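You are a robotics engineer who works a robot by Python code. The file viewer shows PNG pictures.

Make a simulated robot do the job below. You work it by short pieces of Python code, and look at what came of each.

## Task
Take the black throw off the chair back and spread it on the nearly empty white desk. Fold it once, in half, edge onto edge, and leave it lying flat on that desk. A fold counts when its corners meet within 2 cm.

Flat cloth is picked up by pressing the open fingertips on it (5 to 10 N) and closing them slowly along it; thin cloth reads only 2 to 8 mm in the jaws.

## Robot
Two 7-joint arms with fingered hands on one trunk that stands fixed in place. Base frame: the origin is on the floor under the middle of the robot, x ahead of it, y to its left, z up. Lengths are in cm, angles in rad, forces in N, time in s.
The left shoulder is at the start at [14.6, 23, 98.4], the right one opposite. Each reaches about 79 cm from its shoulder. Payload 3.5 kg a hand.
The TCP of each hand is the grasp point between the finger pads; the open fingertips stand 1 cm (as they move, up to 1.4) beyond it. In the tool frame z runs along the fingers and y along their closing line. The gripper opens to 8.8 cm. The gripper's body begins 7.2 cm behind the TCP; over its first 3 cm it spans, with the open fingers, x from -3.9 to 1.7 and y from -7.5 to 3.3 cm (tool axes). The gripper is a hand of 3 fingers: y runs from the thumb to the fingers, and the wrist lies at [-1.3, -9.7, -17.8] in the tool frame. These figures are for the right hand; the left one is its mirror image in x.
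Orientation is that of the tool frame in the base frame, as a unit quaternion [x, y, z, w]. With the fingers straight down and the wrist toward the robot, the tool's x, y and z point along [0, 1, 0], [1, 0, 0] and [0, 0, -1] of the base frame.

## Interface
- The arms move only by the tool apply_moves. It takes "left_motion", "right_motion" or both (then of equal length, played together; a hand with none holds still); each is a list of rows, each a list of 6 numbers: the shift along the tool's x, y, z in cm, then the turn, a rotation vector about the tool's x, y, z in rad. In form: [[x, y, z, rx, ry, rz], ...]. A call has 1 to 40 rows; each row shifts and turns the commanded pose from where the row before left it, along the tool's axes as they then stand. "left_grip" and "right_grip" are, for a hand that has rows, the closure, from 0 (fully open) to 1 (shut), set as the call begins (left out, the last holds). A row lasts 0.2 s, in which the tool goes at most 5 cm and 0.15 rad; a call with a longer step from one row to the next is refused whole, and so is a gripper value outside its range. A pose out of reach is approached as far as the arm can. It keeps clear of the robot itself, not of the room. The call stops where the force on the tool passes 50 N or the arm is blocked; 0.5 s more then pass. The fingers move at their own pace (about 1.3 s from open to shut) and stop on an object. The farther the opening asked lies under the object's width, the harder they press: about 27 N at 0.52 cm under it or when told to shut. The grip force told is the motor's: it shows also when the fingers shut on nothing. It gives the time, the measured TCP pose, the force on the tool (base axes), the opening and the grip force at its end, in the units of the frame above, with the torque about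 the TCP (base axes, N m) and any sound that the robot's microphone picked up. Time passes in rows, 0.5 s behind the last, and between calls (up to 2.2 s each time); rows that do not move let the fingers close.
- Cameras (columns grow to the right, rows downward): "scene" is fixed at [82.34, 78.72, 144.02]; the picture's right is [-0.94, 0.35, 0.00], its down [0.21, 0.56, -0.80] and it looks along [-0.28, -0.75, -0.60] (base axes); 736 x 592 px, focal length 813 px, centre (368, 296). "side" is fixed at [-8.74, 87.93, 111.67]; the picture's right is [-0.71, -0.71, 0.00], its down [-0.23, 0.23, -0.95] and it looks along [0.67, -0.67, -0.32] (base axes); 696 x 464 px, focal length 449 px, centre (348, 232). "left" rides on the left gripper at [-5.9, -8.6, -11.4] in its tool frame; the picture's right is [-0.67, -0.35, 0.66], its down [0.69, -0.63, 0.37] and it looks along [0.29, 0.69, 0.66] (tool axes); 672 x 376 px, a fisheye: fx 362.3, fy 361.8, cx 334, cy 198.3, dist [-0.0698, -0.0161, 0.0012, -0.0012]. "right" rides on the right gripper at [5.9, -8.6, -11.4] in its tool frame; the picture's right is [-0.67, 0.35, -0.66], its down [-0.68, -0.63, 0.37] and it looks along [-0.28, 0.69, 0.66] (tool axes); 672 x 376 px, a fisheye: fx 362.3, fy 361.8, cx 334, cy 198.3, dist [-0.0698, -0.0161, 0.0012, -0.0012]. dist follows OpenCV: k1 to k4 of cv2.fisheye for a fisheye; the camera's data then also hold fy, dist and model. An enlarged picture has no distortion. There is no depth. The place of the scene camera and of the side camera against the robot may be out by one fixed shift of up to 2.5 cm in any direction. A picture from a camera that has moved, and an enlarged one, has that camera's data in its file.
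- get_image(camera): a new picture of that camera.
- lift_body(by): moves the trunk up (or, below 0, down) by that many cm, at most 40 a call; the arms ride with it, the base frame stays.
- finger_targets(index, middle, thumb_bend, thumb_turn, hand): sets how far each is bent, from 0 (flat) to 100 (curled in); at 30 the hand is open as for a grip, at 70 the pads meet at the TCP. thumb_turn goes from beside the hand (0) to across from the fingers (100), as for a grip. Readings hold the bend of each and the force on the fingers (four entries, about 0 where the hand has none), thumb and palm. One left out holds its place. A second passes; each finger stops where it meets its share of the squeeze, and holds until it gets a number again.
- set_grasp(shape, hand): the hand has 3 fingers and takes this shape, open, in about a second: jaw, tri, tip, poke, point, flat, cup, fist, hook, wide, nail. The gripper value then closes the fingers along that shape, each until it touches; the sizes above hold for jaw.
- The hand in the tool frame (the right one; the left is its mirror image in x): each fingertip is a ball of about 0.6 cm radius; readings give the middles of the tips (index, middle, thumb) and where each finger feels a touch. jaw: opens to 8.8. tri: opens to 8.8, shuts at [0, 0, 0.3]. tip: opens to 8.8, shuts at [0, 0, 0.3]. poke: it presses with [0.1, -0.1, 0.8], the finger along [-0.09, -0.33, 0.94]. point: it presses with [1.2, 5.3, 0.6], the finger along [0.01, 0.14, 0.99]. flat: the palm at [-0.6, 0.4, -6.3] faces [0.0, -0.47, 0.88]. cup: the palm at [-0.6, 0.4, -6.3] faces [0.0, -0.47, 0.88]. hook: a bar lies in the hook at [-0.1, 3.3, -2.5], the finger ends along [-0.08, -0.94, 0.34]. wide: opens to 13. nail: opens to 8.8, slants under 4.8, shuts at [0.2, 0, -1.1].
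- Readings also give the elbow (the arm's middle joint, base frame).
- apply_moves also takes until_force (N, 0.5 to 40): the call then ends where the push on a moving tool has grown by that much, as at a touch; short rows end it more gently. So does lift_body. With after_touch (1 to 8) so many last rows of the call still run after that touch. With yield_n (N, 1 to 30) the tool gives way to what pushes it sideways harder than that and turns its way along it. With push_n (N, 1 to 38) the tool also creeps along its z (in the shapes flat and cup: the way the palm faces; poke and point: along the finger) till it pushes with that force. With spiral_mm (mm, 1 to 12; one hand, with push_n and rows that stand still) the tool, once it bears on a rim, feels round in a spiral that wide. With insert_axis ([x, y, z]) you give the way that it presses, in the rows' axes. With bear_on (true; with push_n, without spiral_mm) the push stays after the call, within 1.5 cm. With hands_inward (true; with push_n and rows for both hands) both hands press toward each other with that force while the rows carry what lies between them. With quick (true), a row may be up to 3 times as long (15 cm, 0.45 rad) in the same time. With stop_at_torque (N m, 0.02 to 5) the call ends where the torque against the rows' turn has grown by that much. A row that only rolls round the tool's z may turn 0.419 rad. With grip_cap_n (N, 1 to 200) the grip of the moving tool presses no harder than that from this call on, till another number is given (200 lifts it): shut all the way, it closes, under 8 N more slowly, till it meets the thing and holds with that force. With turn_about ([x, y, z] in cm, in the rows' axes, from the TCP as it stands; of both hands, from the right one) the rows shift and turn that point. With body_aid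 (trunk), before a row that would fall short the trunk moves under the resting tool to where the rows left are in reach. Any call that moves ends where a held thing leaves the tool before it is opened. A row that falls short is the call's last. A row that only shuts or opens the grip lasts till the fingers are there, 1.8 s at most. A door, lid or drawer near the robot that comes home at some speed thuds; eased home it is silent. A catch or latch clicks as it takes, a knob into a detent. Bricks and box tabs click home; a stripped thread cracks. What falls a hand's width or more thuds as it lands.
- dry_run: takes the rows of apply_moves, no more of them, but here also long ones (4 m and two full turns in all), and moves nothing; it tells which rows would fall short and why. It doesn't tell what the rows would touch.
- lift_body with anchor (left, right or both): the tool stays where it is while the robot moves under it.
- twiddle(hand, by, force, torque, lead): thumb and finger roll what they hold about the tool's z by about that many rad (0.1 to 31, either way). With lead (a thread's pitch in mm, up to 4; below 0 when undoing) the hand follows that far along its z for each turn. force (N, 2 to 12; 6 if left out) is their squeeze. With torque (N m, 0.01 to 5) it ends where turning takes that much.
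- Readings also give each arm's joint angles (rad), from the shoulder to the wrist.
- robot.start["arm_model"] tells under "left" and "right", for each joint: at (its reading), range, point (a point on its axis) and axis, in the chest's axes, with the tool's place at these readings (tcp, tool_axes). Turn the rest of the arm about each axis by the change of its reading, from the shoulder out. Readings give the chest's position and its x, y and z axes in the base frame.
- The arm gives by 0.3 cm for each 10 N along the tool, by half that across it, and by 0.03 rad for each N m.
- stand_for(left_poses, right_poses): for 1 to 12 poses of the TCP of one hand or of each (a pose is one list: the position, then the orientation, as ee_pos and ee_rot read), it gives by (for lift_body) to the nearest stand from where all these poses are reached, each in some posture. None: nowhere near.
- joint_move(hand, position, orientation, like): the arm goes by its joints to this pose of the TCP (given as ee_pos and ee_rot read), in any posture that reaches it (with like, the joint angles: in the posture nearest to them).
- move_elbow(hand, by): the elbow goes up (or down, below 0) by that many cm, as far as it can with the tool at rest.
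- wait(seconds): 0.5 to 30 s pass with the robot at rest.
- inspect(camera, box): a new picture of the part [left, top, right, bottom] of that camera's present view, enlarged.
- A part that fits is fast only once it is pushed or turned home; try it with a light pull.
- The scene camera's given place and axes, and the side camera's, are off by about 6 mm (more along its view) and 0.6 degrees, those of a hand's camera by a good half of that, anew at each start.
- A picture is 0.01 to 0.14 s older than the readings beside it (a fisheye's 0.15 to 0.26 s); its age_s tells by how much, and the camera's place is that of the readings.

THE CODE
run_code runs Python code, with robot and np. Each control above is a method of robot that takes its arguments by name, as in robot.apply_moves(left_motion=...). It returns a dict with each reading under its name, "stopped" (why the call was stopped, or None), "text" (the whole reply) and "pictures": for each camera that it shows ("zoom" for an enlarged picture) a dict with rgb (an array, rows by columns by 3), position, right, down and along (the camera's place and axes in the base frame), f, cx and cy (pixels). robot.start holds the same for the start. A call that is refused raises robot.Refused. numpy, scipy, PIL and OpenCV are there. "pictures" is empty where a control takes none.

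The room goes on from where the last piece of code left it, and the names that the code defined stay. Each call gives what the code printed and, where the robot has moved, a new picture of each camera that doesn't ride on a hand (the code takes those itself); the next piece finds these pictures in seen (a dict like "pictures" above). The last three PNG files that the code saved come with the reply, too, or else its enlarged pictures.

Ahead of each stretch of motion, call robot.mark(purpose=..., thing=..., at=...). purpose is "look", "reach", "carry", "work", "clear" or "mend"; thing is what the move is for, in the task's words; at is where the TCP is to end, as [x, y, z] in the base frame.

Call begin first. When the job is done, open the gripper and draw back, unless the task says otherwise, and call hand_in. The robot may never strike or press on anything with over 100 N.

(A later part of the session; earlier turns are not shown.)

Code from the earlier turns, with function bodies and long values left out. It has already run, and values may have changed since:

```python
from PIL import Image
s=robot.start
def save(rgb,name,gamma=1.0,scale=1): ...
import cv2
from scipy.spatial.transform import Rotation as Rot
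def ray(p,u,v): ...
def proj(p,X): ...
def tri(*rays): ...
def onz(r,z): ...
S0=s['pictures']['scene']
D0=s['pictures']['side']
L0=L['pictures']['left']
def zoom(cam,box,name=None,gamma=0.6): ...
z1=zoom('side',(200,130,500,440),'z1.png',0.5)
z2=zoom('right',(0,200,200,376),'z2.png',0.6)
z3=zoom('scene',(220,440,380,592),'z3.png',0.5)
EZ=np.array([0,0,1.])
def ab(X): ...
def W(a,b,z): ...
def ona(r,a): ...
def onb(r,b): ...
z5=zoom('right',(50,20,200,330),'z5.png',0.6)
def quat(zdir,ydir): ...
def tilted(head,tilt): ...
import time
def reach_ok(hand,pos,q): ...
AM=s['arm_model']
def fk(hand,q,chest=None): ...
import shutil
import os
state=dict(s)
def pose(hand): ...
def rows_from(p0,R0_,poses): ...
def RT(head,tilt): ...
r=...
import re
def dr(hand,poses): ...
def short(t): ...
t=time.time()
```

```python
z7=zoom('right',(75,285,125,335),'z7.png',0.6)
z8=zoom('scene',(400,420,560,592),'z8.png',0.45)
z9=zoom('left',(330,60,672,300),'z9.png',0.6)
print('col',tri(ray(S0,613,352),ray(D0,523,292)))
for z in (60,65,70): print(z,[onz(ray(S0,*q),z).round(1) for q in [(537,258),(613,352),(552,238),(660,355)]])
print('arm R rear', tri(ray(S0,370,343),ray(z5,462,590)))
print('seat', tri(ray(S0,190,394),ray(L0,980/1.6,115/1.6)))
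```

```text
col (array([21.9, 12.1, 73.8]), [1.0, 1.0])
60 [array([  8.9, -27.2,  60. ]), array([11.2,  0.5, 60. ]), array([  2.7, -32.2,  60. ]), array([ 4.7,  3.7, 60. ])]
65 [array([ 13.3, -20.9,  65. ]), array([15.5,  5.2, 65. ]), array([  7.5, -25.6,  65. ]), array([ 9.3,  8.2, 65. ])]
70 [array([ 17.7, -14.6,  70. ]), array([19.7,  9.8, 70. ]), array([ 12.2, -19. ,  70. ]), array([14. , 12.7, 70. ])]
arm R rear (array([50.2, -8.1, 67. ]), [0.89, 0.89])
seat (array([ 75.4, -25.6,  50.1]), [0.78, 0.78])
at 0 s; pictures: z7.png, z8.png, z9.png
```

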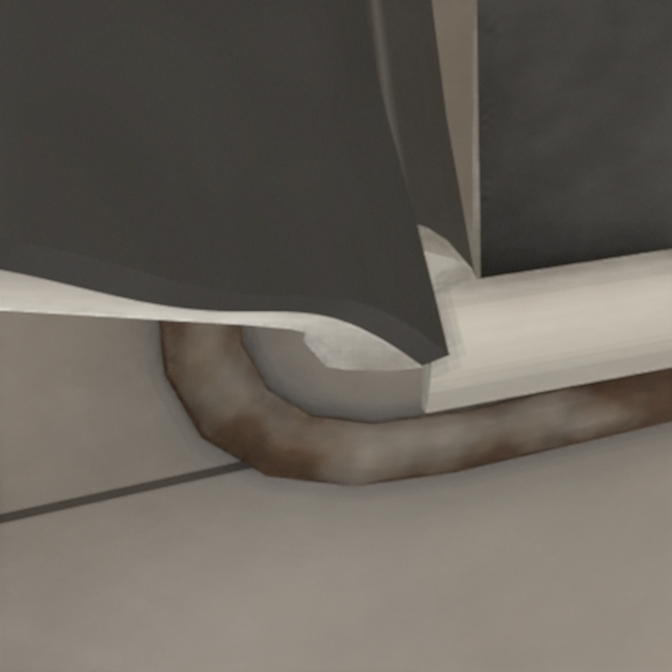

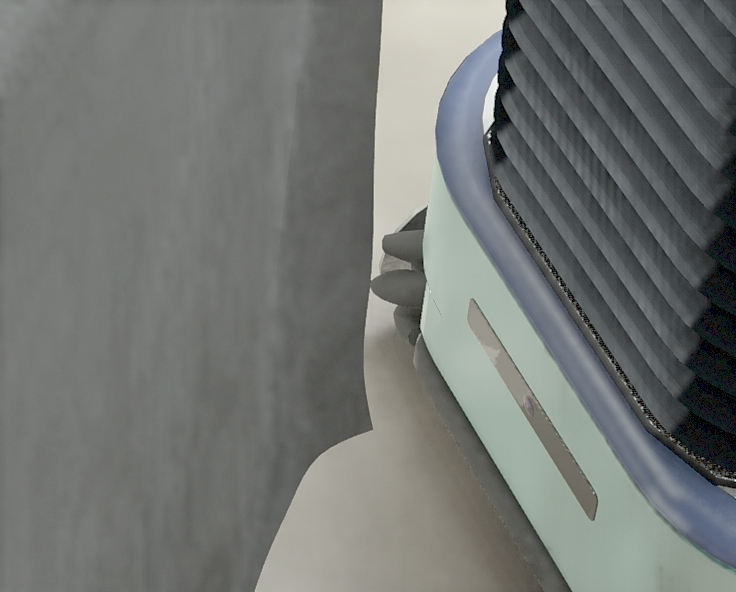

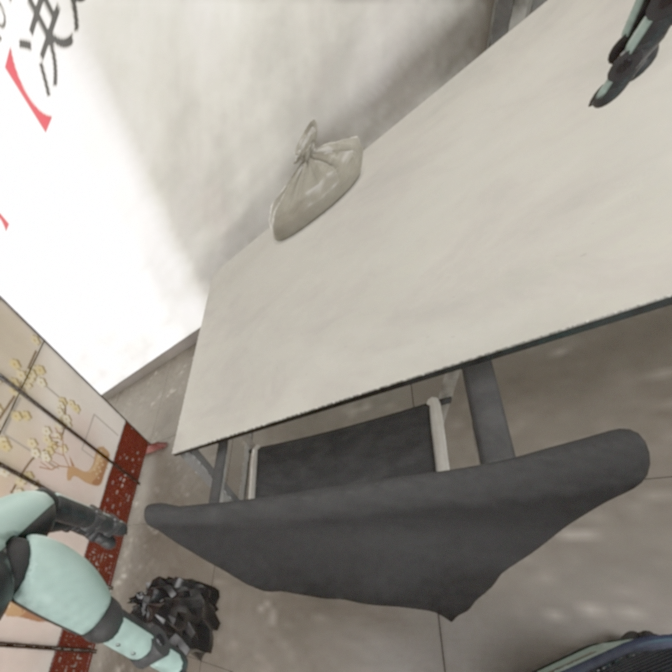

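```python
za=zoom('side',(390,360,500,435),'za.png',0.5)
zb=zoom('scene',(300,0,460,120),'zb.png',0.6)
zc=zoom('side',(300,0,520,130),'zc.png',0.6)
def tips(hand,st=None):
    st=st or state
    return Rot.from_quat(st[hand+'_ee_rot']).apply(np.array(st[hand+'_fingertips']))+np.array(st[hand+'_ee_pos'])
def overlay(z,pts,name,gamma=0.6,r=4):
    a=np.ascontiguousarray((255*(z['rgb']/255.)**gamma).astype(np.uint8))
    for X in pts:
        u,v=proj(z,X)
        if abs(u)<1e4 and abs(v)<1e4: cv2.circle(a,(int(round(u)),int(round(v))),r,(255,0,0),1)
    Image.fromarray(a).save(name)
overlay(zb,tips('right'),'zb.png');overlay(zc,np.r_[tips('right'),tips('left')],'zc.png')
print([proj(zb,X).round(0) for X in tips('right')],[proj(zc,X).round(0) for X in np.r_[tips('right'),tips('left')]],zb['f'],zc['f'])
X,e=tri(ray(z8,373,430),ray(z9,453,618),ray(z2,292,157));print(X,ab(X),e)
X,e=tri(ray(z9,453,618),ray(z2,292,157));print(X,ab(X),e)
```

```text
[array([147., 357.]), array([125., 340.]), array([501., 289.])] [array([454., 305.]), array([463., 305.]), array([577., 304.]), array([ 98., 161.]), array([ 77., 162.]), array([233., 150.])] 3741.0 1419.3
[37.8  8.2 33.4] [32.7 20.7 33.4] [1.59, 1.05, 0.91]
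[38.5  7.7 31.1] [32.9 21.5 31.1] [0.43, 0.43]
at 0 s; pictures: za.png, zb.png, zc.png
```

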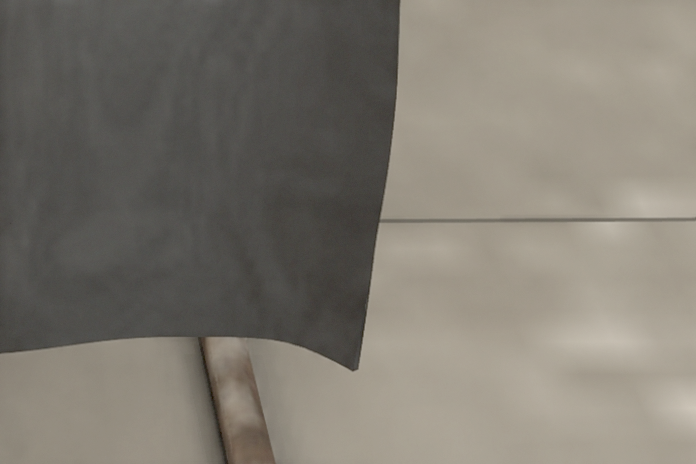

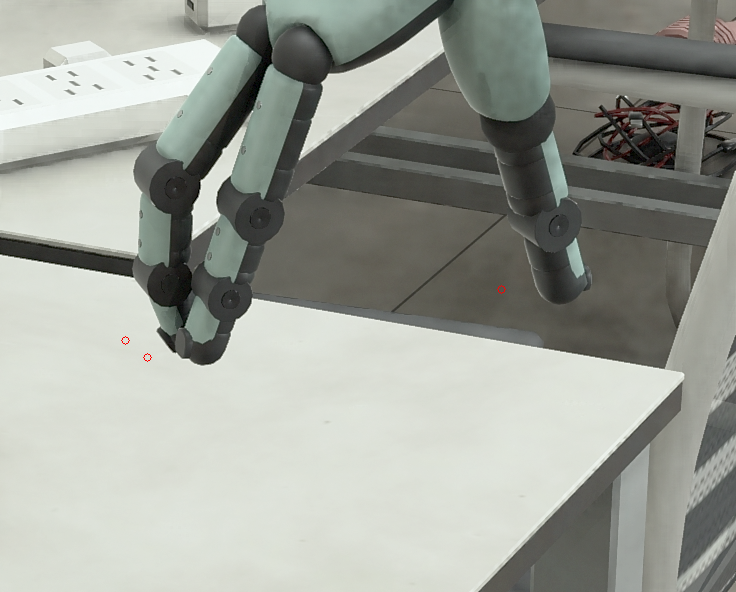

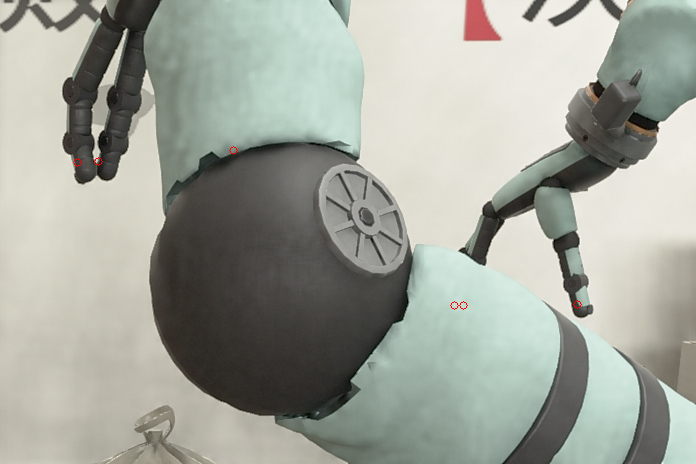

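```python
zd=zoom('scene',(560,80,736,200),'zd.png',0.6)
ze=zoom('right',(240,160,400,376),'ze.png',0.6)
zf=zoom('left',(270,160,420,376),'zf.png',0.6)
overlay(zd,tips('left'),'zd.png');overlay(ze,tips('right'),'ze.png');overlay(zf,tips('left'),'zf.png')
print([proj(zd,X).round(0) for X in tips('left')],[proj(ze,X).round(0) for X in tips('right')],[proj(zf,X).round(0) for X in tips('left')],zd['f'],ze['f'],zf['f'])
```

```text
[array([ 14., 378.]), array([ 55., 419.]), array([502., 300.])] [array([414.,  77.]), array([463., 127.]), array([184., 614.])] [array([258.,  80.]), array([213., 132.]), array([497., 627.])] 3400.9 995.5 1000.7
at 0 s; pictures: zd.png, ze.png, zf.png
```

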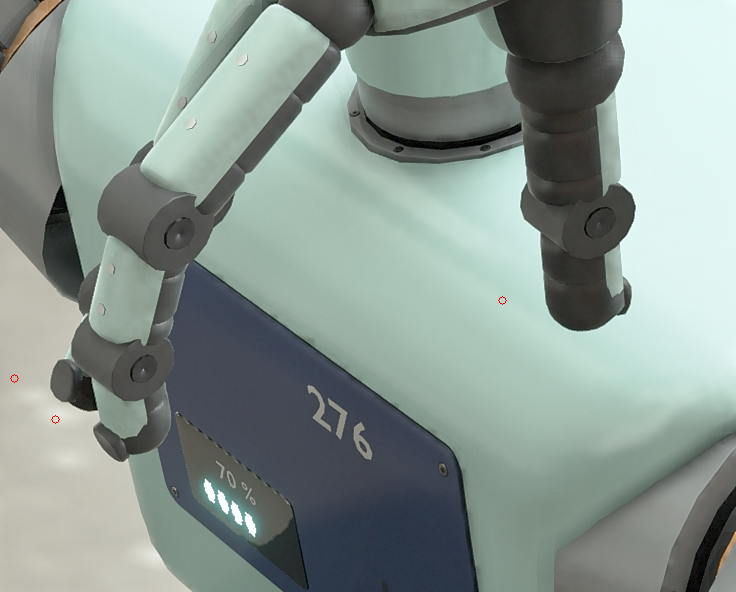

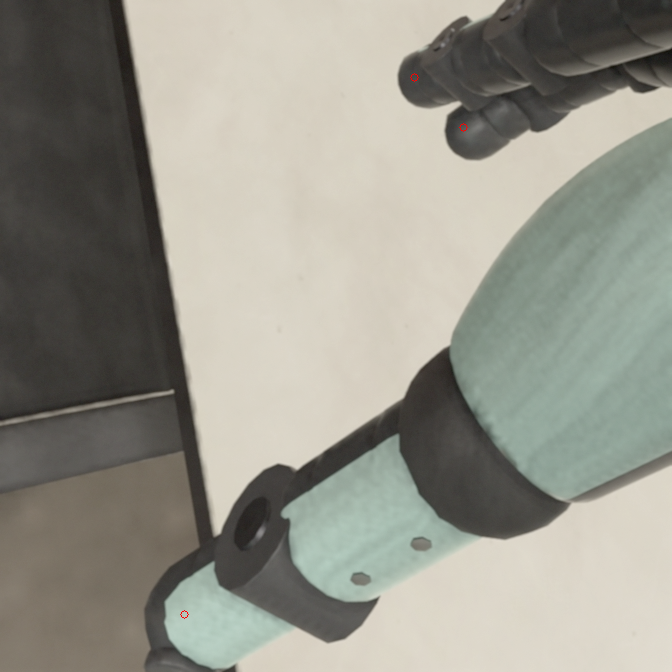

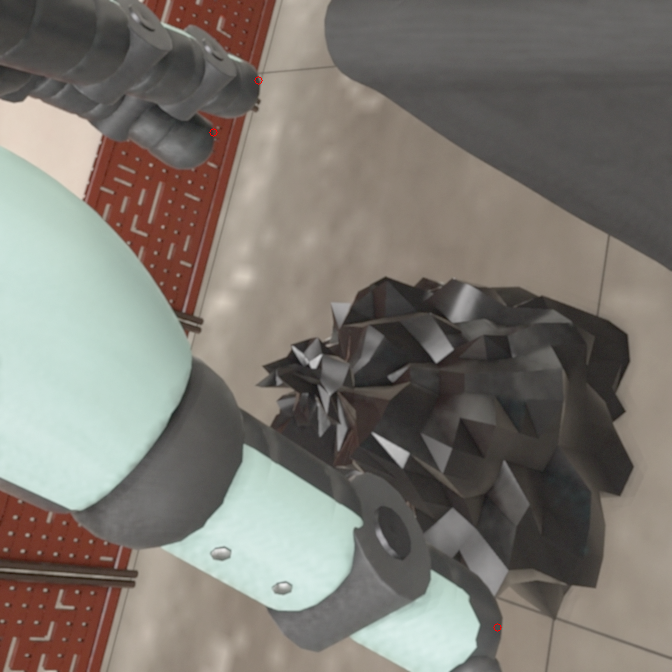

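```python
zg=zoom('side',(205,150,305,235),'zg.png',0.6)
zh=zoom('right',(200,0,480,130),'zh.png',0.8)
zi=zoom('left',(330,40,460,190),'zi.png',0.7)
```

```text
at 0 s; pictures: zg.png, zh.png, zi.png
```

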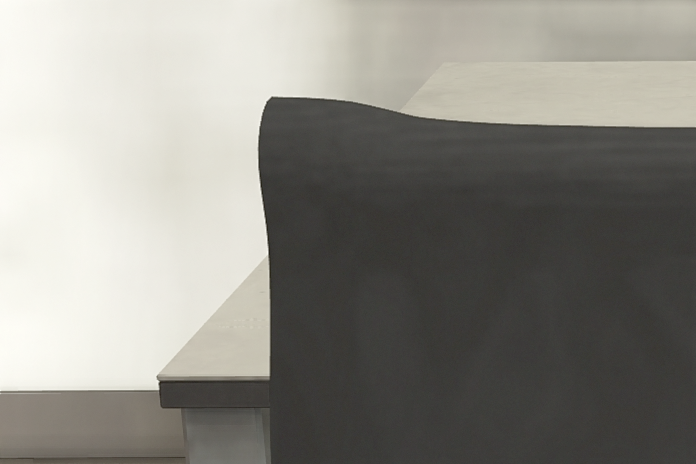

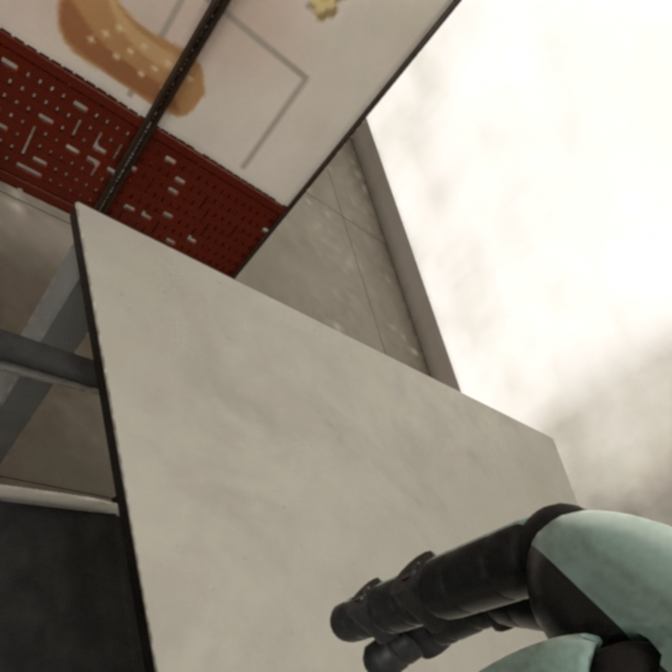

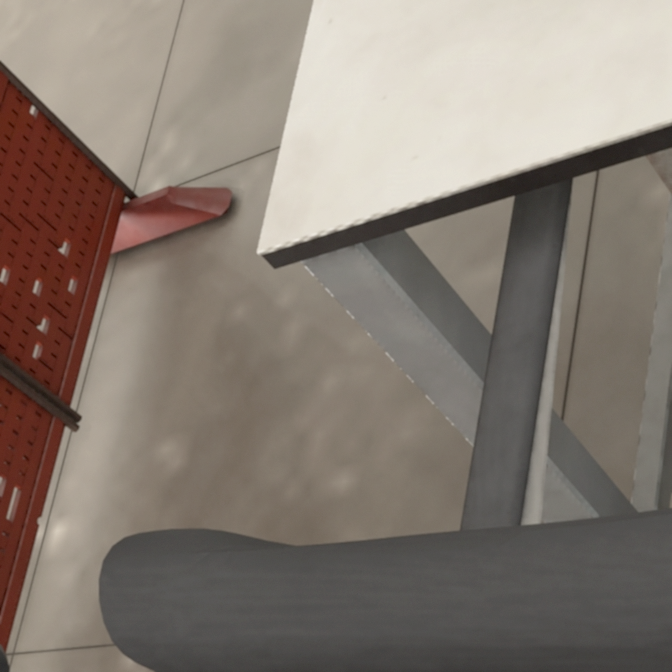

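```python
from scipy.optimize import least_squares
def corr(p,par,toolR=None):
    q=dict(p); t=np.array(par[:3]); r=np.array(par[3:6])
    if toolR is not None: t=toolR.apply(t); r=toolR.apply(r)
    Rr=Rot.from_rotvec(r)
    q['position']=np.array(p['position'])+t
    for k in ('right','down','along'): q[k]=Rr.apply(p[k])
    return q
RL0=Rot.from_quat(s['left_ee_rot']);RR0=Rot.from_quat(s['right_ee_rot'])
tl=tips('left',s);tr=tips('right',s)
def edge_pts(z,p0,p1,n=8,w=10):
    g=cv2.GaussianBlur(z['rgb'].astype(float).mean(2),(0,0),0.8)
    p0=np.array(p0,float);p1=np.array(p1,float);d=(p1-p0)/np.linalg.norm(p1-p0);nn=np.array([-d[1],d[0]]);out=[]
    from scipy.ndimage import map_coordinates
    for t in np.linspace(0,1,n):
        c=p0+t*(p1-p0);ss=np.arange(-w,w,0.25);P=c+ss[:,None]*nn
        v=map_coordinates(g,[P[:,1],P[:,0]],order=1,mode='nearest');i=np.argmax(abs(np.gradient(v)));out.append(P[i])
    return np.array(out)
near=[('scene',S0,edge_pts(S0,(10,532),(430,98),8,4)),('right',zh,edge_pts(zh,(82,230),(155,655),6,6)),('right',ze,edge_pts(ze,(128,10),(212,520),6,8)),('left',z9,edge_pts(z9,(190,448),(660,300),8,5))]
rightend=[('scene',zb,edge_pts(zb,(270,298),(660,368),5,6))]
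leftend=[('right',zh,edge_pts(zh,(100,213),(530,428),6,6)),('left',zi,edge_pts(zi,(262,235),(310,10),5,6)),('side',zg,edge_pts(zg,(170,364),(262,265),4,6))]
known=[('scene',zb,(206,342),tr[0]),('scene',zb,(560,281),tr[2]),('scene',zd,(138,424),tl[1]),('scene',zd,(578,297),tl[2]),
 ('side',zc,(582,308),tr[2]),('side',zc,(108,170),tl[0]),('side',zc,(85,171),tl[1]),
 ('right',ze,(425,80),tr[0]),('right',ze,(473,131),tr[1]),('right',ze,(198,618),tr[2]),
 ('left',zf,(233,88),tl[0]),('left',zf,(186,141),tl[1]),('left',zf,(455,622),tl[2]),('left',z9,(600,99),tr[0])]
free={'A':[('scene',z8,(373,430)),('left',z9,(453,618)),('right',z2,(292,157)),('side',za,(356,370))],
      'arm':[('scene',S0,(370,343)),('right',z5,(462,590))]}
def unpack(x): return dict(scene=x[0:6],side=x[6:12],left=x[12:18],right=x[18:24])
def C0(name,p,c): return corr(p,c[name],{'left':RL0,'right':RR0}.get(name))
def dist_pt(r,X):
    o,d=r; v=X-o; return np.cross(v,d)
def resid(x):
    c=unpack(x);zd_,ang,b0,al,ar,b1=x[24:30];sh=x[30:33];FP={'A':x[33:36],'arm':x[36:39]}
    ea=np.array([np.cos(ang),np.sin(ang),0]);eb=np.array([ea[1],-ea[0],0]);Wd=lambda a,b:a*ea+b*eb+zd_*EZ
    res=[]
    for n,p,uv,X in known: res+=list(dist_pt(ray(C0(n,p,c),*uv),X)/0.12)
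    for n,p,uv,X in [('side',zg,(158,376),Wd(al,b0)),('right',zh,(77,203),Wd(al,b0)),('left',zi,(258,251),Wd(al,b0)),('side',zg,(444,63),Wd(al,b1)),('right',zh,(552,439),Wd(al,b1)),('scene',zb,(684,374),Wd(ar,b0))]:
        res+=list(dist_pt(ray(C0(n,p,c),*uv),X)/0.25)
    for k,obs in free.items():
        for n,p,uv in obs: res+=list(dist_pt(ray(C0(n,p,c),*uv),FP[k])/(0.2 if k=='A' else 1))
    for lst,P0,dirn in ((near,Wd(0,b0),ea),(rightend,Wd(ar,0),eb),(leftend,Wd(al,0),eb)):
        for n,p,pts in lst:
            pc=C0(n,p,c)
            for uv in pts:
                o,d=ray(pc,*uv);m=np.cross(d,dirn);res.append((P0-o)@m/np.linalg.norm(m)/0.3)
    for n in ('scene','side'): res+=list((c[n][:3]-sh)/0.7)+list(c[n][3:]/0.008)
    for n in ('left','right'): res+=list(c[n][:3]/0.35)+list(c[n][3:]/0.005)
    res+=list(sh/1.3)
    return np.array(res)
x0=np.r_[np.zeros(24),74,0.777,58.3,94,-51.6,156,0,0,0,38,8,33,50,-8,67]
sol=least_squares(resid,x0);CAL=unpack(sol.x)
np.set_printoptions(suppress=True,precision=3,linewidth=150)
print(CAL,sol.x[24:],sol.cost,len(sol.fun),abs(sol.fun).max())
print(np.sqrt(np.diag(np.linalg.inv(sol.jac.T@sol.jac)))[24:])
```

```text
{'scene': array([ 0.374, -0.938,  0.006,  0.004, -0.006,  0.007]), 'side': array([ 0.028,  0.512,  0.494,  0.003, -0.001,  0.001]), 'left': array([-0.538, -0.399, -0.148,  0.003, -0.002,  0.002]), 'right': array([ 0.203,  0.015,  0.101,  0.001, -0.003,  0.003])} [ 73.229   0.787  59.896  94.593 -52.215 159.127   0.176  -0.186   0.218  37.989   7.54   32.547  50.897  -8.527  66.271] 16.117051021918716 153 1.5368367117743778
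[0.395 0.003 0.371 0.42  1.254 1.356 0.523 0.496 0.486 0.209 0.238 0.42  0.741 1.049 1.589]
at 0 s; pictures: none, as the robot has not moved
```

```python
ang=sol.x[25];EA=np.array([np.cos(ang),np.sin(ang),0]);EB=np.array([EA[1],-EA[0],0]);ZD=sol.x[24];B0=sol.x[26];AL=sol.x[27];AR=sol.x[28]
def CC(name,p,st=None):
    st=st or state
    return corr(p,CAL[name],Rot.from_quat(st[name+'_ee_rot']) if name in('left','right') else None)
c8=CC('scene',z8,s);ca=CC('side',za,s);c9=CC('left',z9,s);c7=CC('right',z7,s);c5=CC('right',z5,s);c1=CC('side',z1,s);c2=CC('right',z2,s)
print('hem scene',[ab(onz(ray(c8,*q),32.5)) for q in [(373,430),(335,445),(315,460),(290,510),(255,590)]])
print('hem side',[ab(onz(ray(ca,*q),32.5)) for q in [(356,370),(300,345),(250,337),(200,337),(100,343),(0,352)]])
print('hem left',[ab(onz(ray(c9,*q),32.5)) for q in [(453,618),(440,611),(420,607),(380,605),(330,598),(262,589)]])
# right edge of the rear flap: side x scene
def match(cA,uv,cB,curve):
    best=None;curve=np.array(curve,float)
    for i in range(len(curve)-1):
        for t in np.linspace(0,1,30):
            X,e=tri(ray(cA,*uv),ray(cB,*(curve[i]*(1-t)+curve[i+1]*t)))
            if best is None or e[0]<best[1]:best=(X,e[0])
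    return best
for uv in [(356,370),(368,300),(380,220),(392,130),(400,10)]:
    X,e=match(ca,uv,c8,[(373,432),(366,395),(364,360),(369,300),(374,200),(378,100),(382,0)]);print(uv,ab(X),e)
print('f7',z7['f'])
for q in [(440,360),(425,390),(360,345),(330,305),(180,300),(0,260)]:
    print(q,[ab(onz(ray(c7,*q),z)) for z in (66,69,72)])
print('leftB',[ab(ona(ray(c5,366,150),a)) for a in (77,78,79)])
c3=CC('scene',z3,s);cg=CC('side',zg,s)
X,e=tri(ray(c3,330,215),ray(cg,272,98));print('rail left cloth top',ab(X),e)
X,e=tri(ray(CC('scene',S0,s),487,201),ray(c9,640,432),ray(c2,168,146));print('rail right',ab(X),e)
cS=CC('scene',S0,s);cD=CC('side',D0,s)
print('col',tri(ray(cS,613,352),ray(cD,523,292)),[onz(ray(cS,*q),73.5).round(1) for q in [(537,258),(540,275),(613,352),(552,238),(660,355)]])
print('col R',[onz(ray(c2,*q),73.5).round(1) for q in [(0,447),(180,478),(212,525),(168,670)]])
print('base',[onz(ray(c2,*q),30).round(1) for q in [(0,280),(150,245),(290,300),(315,350)]])
```

```text
hem scene [array([32.2, 21.1, 32.5]), array([33.7, 22.5, 32.5]), array([34.9, 23.1, 32.5]), array([37.9, 23.2, 32.5]), array([42.5, 23.3, 32.5])]
hem side [array([32.2, 21.7, 32.5]), array([34.2, 23.2, 32.5]), array([36.1, 23.6, 32.5]), array([38.1, 23.6, 32.5]), array([42.3, 23.3, 32.5]), array([46.4, 22.8, 32.5])]
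hem left [array([32.1, 21.8, 32.5]), array([34. , 23.1, 32.5]), array([37.2, 23.6, 32.5]), array([44.5, 23. , 32.5]), array([55.4, 23.4, 32.5]), array([74.8, 24. , 32.5])]
(356, 370) [32.3 21.2 33. ] 0.0
(368, 300) [31.9 21.9 35.8] 0.01
(380, 220) [31.6 22.2 39.4] 0.01
(392, 130) [31.4 22.4 43.4] 0.03
(400, 10) [31.4 22.7 48.7] 0.03
f7 2016.3
(440, 360) [array([30.2, 35.4, 66. ]), array([30. , 35.1, 69. ]), array([29.9, 34.8, 72. ])]
(425, 390) [array([29.7, 35.1, 66. ]), array([29.5, 34.9, 69. ]), array([29.4, 34.6, 72. ])]
(360, 345) [array([30.7, 34.1, 66. ]), array([30.6, 33.9, 69. ]), array([30.4, 33.7, 72. ])]
(330, 305) [array([31.6, 33.7, 66. ]), array([31.4, 33.5, 69. ]), array([31.1, 33.3, 72. ])]
(180, 300) [array([32.2, 31.5, 66. ]), array([31.9, 31.5, 69. ]), array([31.6, 31.4, 72. ])]
(0, 260) [array([33.4, 29.1, 66. ]), array([33.1, 29.2, 69. ]), array([32.7, 29.3, 72. ])]
leftB [array([77. , 34.7, 68.8]), array([78. , 34.8, 67.8]), array([79. , 34.8, 66.8])]
rail left cloth top [79.2 26.1 94.6] [0.06, 0.06]
rail right [30.6 25.6 95.3] [0.79, 0.69, 1.2]
col (array([22.9, 10.7, 73. ]), [1.1, 1.1]) [array([ 22.7, -10.4,  73.5]), array([24.5, -6.2, 73.5]), array([24.4, 12.6, 73.5]), array([ 17.6, -14.5,  73.5]), array([19. , 15.2, 73.5])]
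col R [array([23.6,  1. , 73.5]), array([23.8, -7.9, 73.5]), array([ 22.5, -11.5,  73.5]), array([ 18.1, -14.6,  73.5])]
base [array([17.4, 17.9, 30. ]), array([23.8, 10.7, 30. ]), array([23.9, -8.5, 30. ]), array([ 20.4, -16.5,  30. ])]
at 0 s; pictures: none, as the robot has not moved
```

```python
from scipy.spatial.transform import Slerp
from scipy.interpolate import PchipInterpolator, CubicSpline
def hv(deg): return np.array([np.cos(np.radians(deg)),np.sin(np.radians(deg)),0])
def ori(zdir,ydir): return Rot.from_quat(quat(zdir,ydir))
def side_ori(h,th,yh,ytilt=0):
    z=hv(h)*np.sin(np.radians(th))-EZ*np.cos(np.radians(th)); return ori(z,hv(yh)+EZ*np.tan(np.radians(ytilt)))
def curve(way,w=None):
    P=np.array([p for p,_ in way],float);Rs=Rot.concatenate([r for _,r in way])
    if w is None:
        w=np.maximum(np.linalg.norm(np.diff(P,axis=0),axis=1)/5,(Rs[:-1].inv()*Rs[1:]).magnitude()/0.15)+1e-3
    t=np.r_[0,np.cumsum(w)];t/=t[-1]
    return PchipInterpolator(t,P),Slerp(t,Rs)
def sample(curves,step=4.0,rstep=0.13,nmin=1,ease=True):
    for n in range(nmin,400):
        u=np.linspace(0,1,n+1)
        if ease: u=0.65*u+0.35*(1-np.cos(np.pi*u))/2
        u=np.clip(u,0,1);ok=True;out=[]
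        for f,sl in curves:
            P=f(u);Rs=sl(u)
            if np.linalg.norm(np.diff(P,axis=0),axis=1).max()>step or (Rs[:-1].inv()*Rs[1:]).magnitude().max()>rstep: ok=False;break
            out.append([(P[i],Rs[i]) for i in range(1,n+1)])
        if ok: return out
def plan(left=None,right=None,w=None,**kw):
    hs=[(h,x) for h,x in (('left',left),('right',right)) if x is not None]
    out=sample([curve([pose(h)]+list(x),w) for h,x in hs],**kw)
    return {h+'_motion':rows_from(*pose(h),o) for (h,_),o in zip(hs,out)},{h:o for (h,_),o in zip(hs,out)}
def dry(m):
    n=len(next(iter(m.values())))
    if n>40:
        k=int(np.ceil(n/40));mm={}
        for key,rows in m.items():
            h=key[:-7];p,Rr=pose(h);ps=[]
            for r in rows:
                p=p+Rr.apply(r[:3]);Rr=Rr*Rot.from_rotvec(r[3:]);ps.append((p,Rr))
            mm[key]=rows_from(*pose(h),ps[::-1][::k][::-1])
        m=mm
    t=robot.dry_run(**m)['text'];print(n,'rows:',[l for l in t.split('\n') if 'fingertips' not in l])
def chest(): return np.array(state['chest position']),np.array(state['chest axes']).T
def ik_track(hand,poses,q0=None,ch=None,k_lim=0.3):
    q=np.array(state[hand+'_joint angles'] if q0 is None else q0,float);rg=np.array(AM[hand]['range']);ch=ch or chest();out=[]
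    for P,Rr in poses:
        for it in range(25):
            p,T,pts,axs=fk(hand,q,ch)
            e=np.r_[(P-p)/30,(Rr*Rot.from_matrix(T).inv()).as_rotvec()]
            J=np.r_[np.cross(axs,p-pts).T/30,axs.T]
            Ji=J.T@np.linalg.inv(J@J.T+1e-3*np.eye(6))
            g=-np.where(q>rg[:,1]-0.3,q-(rg[:,1]-0.3),0)-np.where(q<rg[:,0]+0.3,q-(rg[:,0]+0.3),0)
            dq=Ji@e+(np.eye(7)-Ji@J)@(k_lim*g*(it<5))
            q=np.clip(q+dq*min(1,0.3/max(1e-9,abs(dq).max())),rg[:,0],rg[:,1])
            if np.linalg.norm(e)<1e-3 and it>4:break
        out.append((q.copy(),pts,np.linalg.norm(e[:3])*30,np.linalg.norm(e[3:])))
    return out
RA=side_ori(-15,45,-105); GA=W(33.9,23.0,35.2); PA=GA-7*RA.apply([0,0,1])
RB=side_ori(68,50,-22); GB=W(32,35,70); PB=GB-9*RB.apply([0,0,1])
lw=[(np.array([45,36,90.]),side_ori(0,10,-35)),(np.array([38,27,55.]),side_ori(-10,35,-90)),(PA,RA)]
rw=[(np.array([46,-16,100.]),side_ori(60,15,-5)),(np.array([45,-16,86.]),side_ori(68,35,-15)),(PB,RB)]
m,ps=plan(left=lw,right=rw,w=[1,1.3,0.8]);dry(m)
for h in ps:
    for (P,Rr),(q,pts,e,er) in list(zip(ps[h],ik_track(h,ps[h])))[::-3][::-1]: print(h,ab(P),'elb',ab(pts[3]),'wr',ab(pts[5]),q.round(2),round(e,1),round(er,2))
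```

```text
28 rows: ['left hand would fall short: row 16, 17, 18, 19, 20, 21, 22, 23, 24, 25, 26, 27, 28 (row 16: joint 3 at its end (1 is at the shoulder); short by 1.4 cm and 0.035 rad; another posture of the arm reaches the last pose; with body_aid the robot looks for a place from which the rows are in reach)', 'right hand would fall short: row 14, 15, 16, 17, 18, 19, 20, 21, 22, 23, 24, 25, 26, 27, 28 (row 14: joint 4, 5 at its end (1 is at the shoulder); short by 1.5 cm and 0.035 rad; the last pose is in reach with the trunk moved by 5.0 cm; with body_aid the robot looks for a place from which the rows are in reach)']
left [ 55.9   7.6 114.6] elb [ 51.6 -18.4 109.9] wr [ 50.2  -0.5 132.3] [ 2.28  1.72 -0.8   1.76  2.74 -2.48  1.58] 0.0 0.0
left [ 56.7   6.9 107.6] elb [ 47.7 -25.3 107.8] wr [ 51.7  -2.5 124.8] [ 1.94  2.02 -0.75  1.98  2.51 -1.83  0.98] 0.0 0.0
left [57.2  6.5 99. ] elb [ 43.1 -29.7 107.1] wr [ 53.3  -4.2 115.8] [ 1.93  2.25 -1.08  2.19  2.37 -1.28  0.43] 0.0 0.0
left [57.3  6.4 89.3] elb [ 41.7 -31.  105.6] wr [ 54.9  -5.5 105.5] [ 1.96  2.32 -1.49  2.31  2.24 -0.87 -0.1 ] 0.0 0.0
left [55.5  6.3 78.3] elb [ 42.6 -31.  104. ] wr [54.1 -6.7 93.8] [ 2.01  2.29 -1.99  2.37  2.11 -0.46 -0.8 ] 0.0 0.0
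left [51.5  6.4 67.1] elb [ 46.7 -28.2 102.1] wr [53.1 -5.2 86.1] [ 2.31  2.13 -2.57  2.31  2.86 -0.12 -2.34] 7.5 0.21
left [47.1  7.4 57.3] elb [ 44.6 -30.2  99. ] wr [51.4 -3.9 89.8] [ 2.51  2.28 -2.57  2.41  2.86 -0.05 -3.  ] 27.4 0.71
left [42.5 10.  49.8] elb [56.5 -5.3 90.2] wr [44.7 -4.3 64. ] [ 1.5   1.08 -2.57  1.97  1.49  1.03 -1.81] 0.1 0.0
left [36.7 14.4 44.2] elb [53.7 -4.7 82.4] wr [39.1 -0.3 58. ] [ 1.24  0.91 -2.27  1.82  1.65  0.92 -2.04] 0.0 0.0
left [31.4 18.7 40.1] elb [49.7 -1.  77.2] wr [34.   3.8 53.6] [ 1.16  0.67 -2.21  1.64  1.76  0.93 -2.17] 0.0 0.0
right [ 28.3  41.  107.9] elb [ -3.6  49.2 118.3] wr [ 20.3  35.1 125.6] [ 2.68  1.17 -1.41  1.91 -2.04  1.95 -2.45] 0.0 0.0
right [ 25.4  42.3 105.8] elb [ -7.5  51.  116.1] wr [ 16.4  36.5 123.1] [ 2.61  1.32 -1.37  2.08 -2.04  1.89 -2.34] 0.0 0.0
right [ 22.6  43.5 103.1] elb [-11.8  52.1 113.5] wr [ 12.4  37.9 119.7] [ 2.53  1.49 -1.33  2.26 -2.05  1.79 -2.21] 0.0 0.0
right [21.1 43.8 99.7] elb [-15.   52.4 111.2] wr [  9.7  38.3 115.6] [ 2.43  1.61 -1.3   2.42 -2.08  1.66 -2.03] 0.0 0.0
right [20.8 43.5 95.8] elb [-16.7  52.6 109.3] wr [  8.7  39.4 111.7] [ 2.3   1.68 -1.3   2.51 -2.16  1.52 -1.8 ] 1.4 0.04
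right [20.6 43.3 91.6] elb [-18.7  52.6 107.2] wr [  8.3  42.7 108. ] [ 2.07  1.76 -1.25  2.51 -2.31  1.37 -1.57] 6.2 0.16
right [20.5 43.2 87.2] elb [-20.6  52.2 105.3] wr [  7.3  45.6 102.8] [ 1.7   1.82 -1.12  2.51 -2.55  1.24 -1.33] 10.5 0.25
right [21.1 42.4 83. ] elb [-20.1  53.5 100.6] wr [ 7.2 45.9 95.9] [ 1.14  1.71 -0.79  2.51 -2.86  1.27 -1.16] 11.7 0.27
right [23.4 40.  79.1] elb [-14.4  56.1  96.1] wr [ 9.9 42.4 89.3] [ 1.33  1.47 -1.22  2.51 -2.86  1.49 -0.94] 10.1 0.57
right [25.7 37.7 75.8] elb [ 20.3  16.1 109.2] wr [11.7 26.3 83.8] [ 2.93 -0.4  -2.57  2.51 -2.86  1.67  1.72] 4.9 0.79
at 0 s; pictures: scene, side
```

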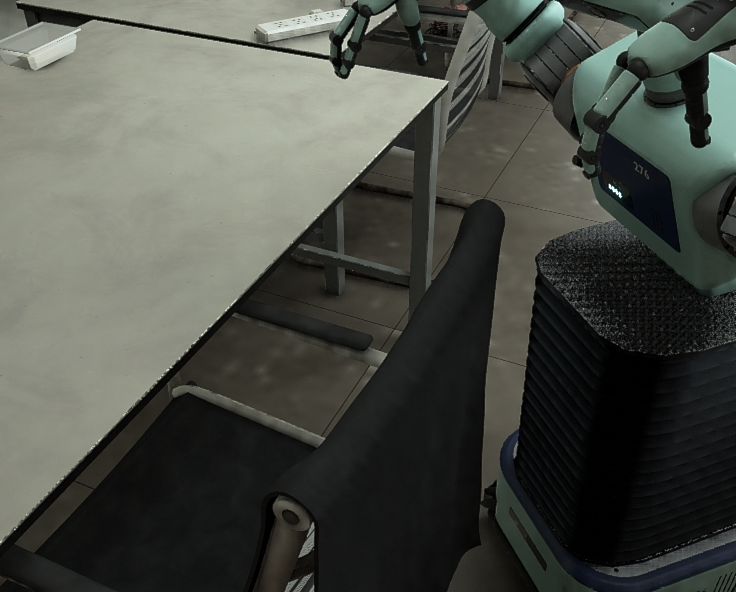

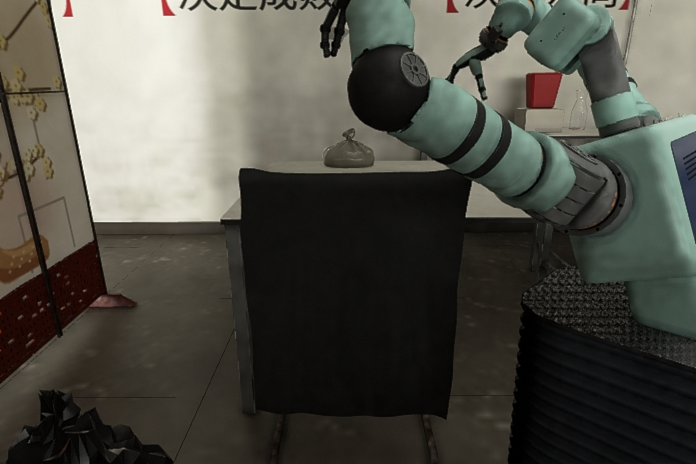

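```python
def _K(a): return np.array([[0,-a[2],a[1]],[a[2],0,-a[0]],[-a[1],a[0],0]])
MOD={}
for h in ('left','right'):
    m_=AM[h];ax=np.array(m_['axis']);ax/=np.linalg.norm(ax,axis=1)[:,None]
    U,_,Vt=np.linalg.svd(np.array(m_['tool_axes']).T)
    MOD[h]=dict(ax=ax,pt=np.array(m_['point']),K=np.array([_K(a) for a in ax]),at=np.array(m_['at']),tcp=np.array(m_['tcp']),T=U@Vt,rg=np.array(m_['range']))
def bfk(h,Q,ch=None):
    M=MOD[h];cp,ca_=ch or chest();Q=np.atleast_2d(Q);N=len(Q)
    Rm=np.tile(ca_,(N,1,1));t=np.tile(cp,(N,1));pts=np.zeros((N,7,3));axs=np.zeros((N,7,3))
    for i in range(7):
        p=M['pt'][i];K=M['K'][i];d=Q[:,i]-M['at'][i]
        pts[:,i]=Rm@p+t;axs[:,i]=Rm@M['ax'][i]
        Ri=np.eye(3)+np.sin(d)[:,None,None]*K+(1-np.cos(d))[:,None,None]*(K@K)
        Rm=Rm@Ri;t=pts[:,i]-Rm@p
    return Rm@M['tcp']+t,Rm@M['T'],pts,axs
def bik(h,P,Rr,Q,ch=None,it=60,clip=True):
    Q=np.array(Q,float);rg=MOD[h]['rg'];Tm=Rr.as_matrix()
    for k in range(it):
        p,T,pts,axs=bfk(h,Q,ch)
        er=Rot.from_matrix(Tm@T.transpose(0,2,1)).as_rotvec()
        e=np.c_[(P-p)/30,er]
        J=np.concatenate([np.cross(axs,p[:,None]-pts)/30,axs],2).transpose(0,2,1)
        lam=1e-4+0.02*(e**2).sum(1)
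        dq=(J.transpose(0,2,1)@np.linalg.solve(J@J.transpose(0,2,1)+lam[:,None,None]*np.eye(6),e[:,:,None]))[:,:,0]
        Q+=dq*np.minimum(1,0.5/np.maximum(1e-9,abs(dq).max(1)))[:,None]
        if clip: Q=np.clip(Q,rg[:,0],rg[:,1])
    p,T,pts,axs=bfk(h,Q,ch);er=Rot.from_matrix(Tm@T.transpose(0,2,1)).magnitude()
    return Q,pts,np.linalg.norm(P-p,axis=1),er
rng=np.random.default_rng(0)
def sols(h,P,Rr,ch=None,N=300):
    rg=MOD[h]['rg'];Q,pts,e,er=bik(h,np.array(P,float),Rr,rng.uniform(rg[:,0],rg[:,1],(N,7)),ch)
    ok=(e<0.15)&(er<0.01);return Q[ok],pts[ok]
def margin(h,Q): rg=MOD[h]['rg'];return np.minimum(Q-rg[:,0],rg[:,1]-Q)
def show(h,P,Rr,ch=None,n=5,name=''):
    Q,pts=sols(h,P,Rr,ch);print(name,h,ab(P),len(Q))
    for sg in (1,-1):
        i=np.where(np.sign(Q[:,5])==sg)[0]
        if not len(i): continue
        i=i[np.argsort(pts[i,3,2])]
        for j in i[np.unique(np.linspace(0,len(i)-1,n).astype(int))]: print('   ',Q[j].round(2),'elb',pts[j,3].round(0),ab(pts[j,3]),'m',margin(h,Q[j]).min().round(2))
show('left',GA,RA,name='A');show('right',GB,RB,name='B');show('right',PB,RB,name='preB')
def pitch(h,t): return RT(np.radians(h),np.radians(t))
show('right',W(-46,92,76),pitch(-75,40),name='far right');show('right',W(38,82,76),pitch(-8,40),name='far left');show('right',W(-46,62,75),pitch(-80,0),name='near right')
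```

```text
A left [33.9 23.  35.2] 176
    [ 0.21  0.18 -0.33  1.26 -1.94  0.69  0.26] elb [10. 28. 66.] [ 26.9 -12.9  65.8] m 0.58
    [ 0.28 -0.4   0.58  1.27 -2.76  1.36 -0.32] elb [11. 13. 67.] [17.  -1.7 67.4] m 0.0
    [ 0.53  0.57 -1.11  1.28 -0.18  0.13 -0.51] elb [19. 37. 69.] [ 39.7 -12.1  68.9] m 0.97
    [ 0.73  0.63 -1.47  1.28  1.19  0.29 -1.69] elb [25. 37. 71.] [43.8 -8.6 70.9] m 1.03
    [ 1.3   0.34 -2.57  1.27  1.79  1.11 -1.79] elb [37. 26. 76.] [44.6  7.6 76.2] m 0.0
    [ 0.18  0.03 -0.12  1.26  1.45 -0.88 -2.54] elb [ 9. 24. 66.] [ 23.4 -11.1  65.6] m 0.43
    [ 0.5   0.55 -1.05  1.28  2.68 -0.14  3.  ] elb [19. 36. 69.] [ 39.  -12.5  68.6] m 0.0
    [ 0.68  0.62 -1.38  1.28 -1.98 -0.23  1.68] elb [24. 37. 70.] [42.9 -9.6 70.4] m 0.88
    [ 1.3  -0.4   2.56  1.27  0.33 -1.7   2.85] elb [30.  9. 75.] [27.4 15.  75. ] m 0.0
    [ 1.3   0.34 -2.57  1.27 -0.75 -1.11  1.95] elb [37. 26. 76.] [44.6  7.6 76.2] m 0.0
B right [32. 35. 70.] 134
    [ 0.29  0.06 -0.45  2.34  2.62  1.42 -2.35] elb [ 12. -24.  65.] [-8.7 25.3 65.4] m 0.17
    [ 0.75  0.7  -0.9   2.37  2.57  1.55 -1.53] elb [ 27. -39.  73.] [-8.6 46.3 72.9] m 0.14
    [ 1.05  0.86 -1.21  2.38  2.56  1.6  -1.2 ] elb [ 33. -41.  80.] [-5.3 52.1 79.6] m 0.13
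    [ 1.24  0.91 -1.41  2.38  2.55  1.63 -1.02] elb [ 36. -40.  84.] [-2.8 54.1 83.7] m 0.13
    [ 2.38  0.32 -2.57  2.35  2.69  1.69  0.32] elb [ 43. -16. 107.] [ 18.8  41.5 107.2] m 0.0
    [ 0.32  0.12 -0.48  2.35  0.29 -1.43  1.69] elb [ 13. -26.  65.] [-9.2 27.3 65.4] m 0.17
    [ 0.1  -0.4  -0.28  2.33  0.29 -1.35  1.02] elb [  7. -11.  69.] [-3.3 12.8 68.8] m 0.0
    [ 0.93  0.81 -1.09  2.38  0.36 -1.58  2.76] elb [ 31. -40.  77.] [-6.7 50.3 77. ] m 0.14
    [ 1.43  0.92 -1.61  2.38  0.41 -1.65 -3.  ] elb [ 39. -39.  88.] [-0.2 55.1 87.5] m 0.0
    [ 2.38  0.31 -2.57  2.35  0.57 -1.68 -1.8 ] elb [ 43. -16. 107.] [ 18.8  41.5 107.2] m 0.0
preB right [25.7 37.7 75.8] 0
far right right [-46.  92.  76.] 124
    [ 0.57  1.17  1.4   0.43  0.18 -0.27 -0.05] elb [ 20. -52.  86.] [-22.6  50.7  86. ] m 0.39
    [ 0.8   1.18  1.98  0.42  0.13 -0.29 -0.76] elb [ 22. -51.  87.] [-20.6  52.2  87.1] m 0.39
    [ 0.97  1.28  2.57  0.41  0.03 -0.29 -1.41] elb [ 23. -52.  89.] [-20.   53.1  89.3] m 0.0
    [ 0.92  1.53 -2.33  0.42 -0.12 -0.25 -2.63] elb [ 21. -53.  93.] [-22.4  52.5  92.5] m 0.23
    [ 0.78  1.57 -1.92  0.43 -0.1  -0.24 -2.94] elb [ 20. -53.  93.] [-23.3  52.   92.7] m 0.06
far left right [38. 82. 76.] 98
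    [ 1.19  0.28  0.34  1.05  0.11 -0.61  0.22] elb [ 38. -27.  78.] [ 8.  45.7 77.7] m 0.68
    [ 1.37  0.03  0.92  1.06  0.14 -0.6  -0.44] elb [ 39. -19.  80.] [14.2 41.6 79.9] m 0.43
    [ 1.58 -0.06  1.41  1.07  0.18 -0.6  -0.95] elb [ 41. -16.  84.] [18.  40.  84.3] m 0.34
    [ 1.81 -0.04  1.89  1.07  0.22 -0.62 -1.43] elb [ 43. -14.  90.] [20.  40.2 89.7] m 0.36
    [ 2.07  0.76 -2.57  1.05  0.17 -0.68  2.95] elb [ 44. -31. 101.] [  8.7  53.  101.3] m 0.0
near right right [-46.  62.  75.] 211
    [0.27 0.7  1.8  1.69 2.54 2.17 2.19] elb [ 11. -45.  74.] [-24.5  39.5  74.2] m 0.32
    [-0.61  0.72  1.28  1.69 -2.7   1.51 -3.  ] elb [ -8. -45.  87.] [-37.6  25.5  86.6] m 0.0
    [2.25 1.5  2.   1.62 1.71 0.98 1.31] elb [ 26. -50. 107.] [-16.5  53.6 107. ] m 0.57
    [ 1.09  2.47 -2.16  1.66 -0.57  0.04 -3.  ] elb [  6. -47. 113.] [-29.1  37.6 113.4] m 0.0
    [ 0.78  2.38 -2.05  1.68  1.44  0.19  1.36] elb [ 11. -48. 114.] [-26.4  41.2 114. ] m 0.18
    [ 0.26  0.7   1.79  1.69  0.92 -2.17  0.57] elb [ 11. -45.  74.] [-24.5  39.5  74.2] m 0.69
    [ 1.38  1.2   2.2   1.65 -0.37 -1.59 -0.76] elb [ 31. -49.  93.] [-12.9  56.2  92.8] m 0.36
    [ 1.99  1.44  2.11  1.63 -0.8  -1.13 -1.19] elb [ 28. -49. 104.] [-15.1  55.  104. ] m 0.46
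    [ 2.97  1.57  1.6   1.61 -1.12 -0.65 -1.55] elb [ 20. -49. 112.] [-20.6  49.3 112.1] m 0.0
    [ 0.78  2.38 -2.05  1.68 -1.61 -0.19 -1.68] elb [ 11. -48. 114.] [-26.4  41.2 114. ] m 0.18
at 0 s; pictures: none, as the robot has not moved
```

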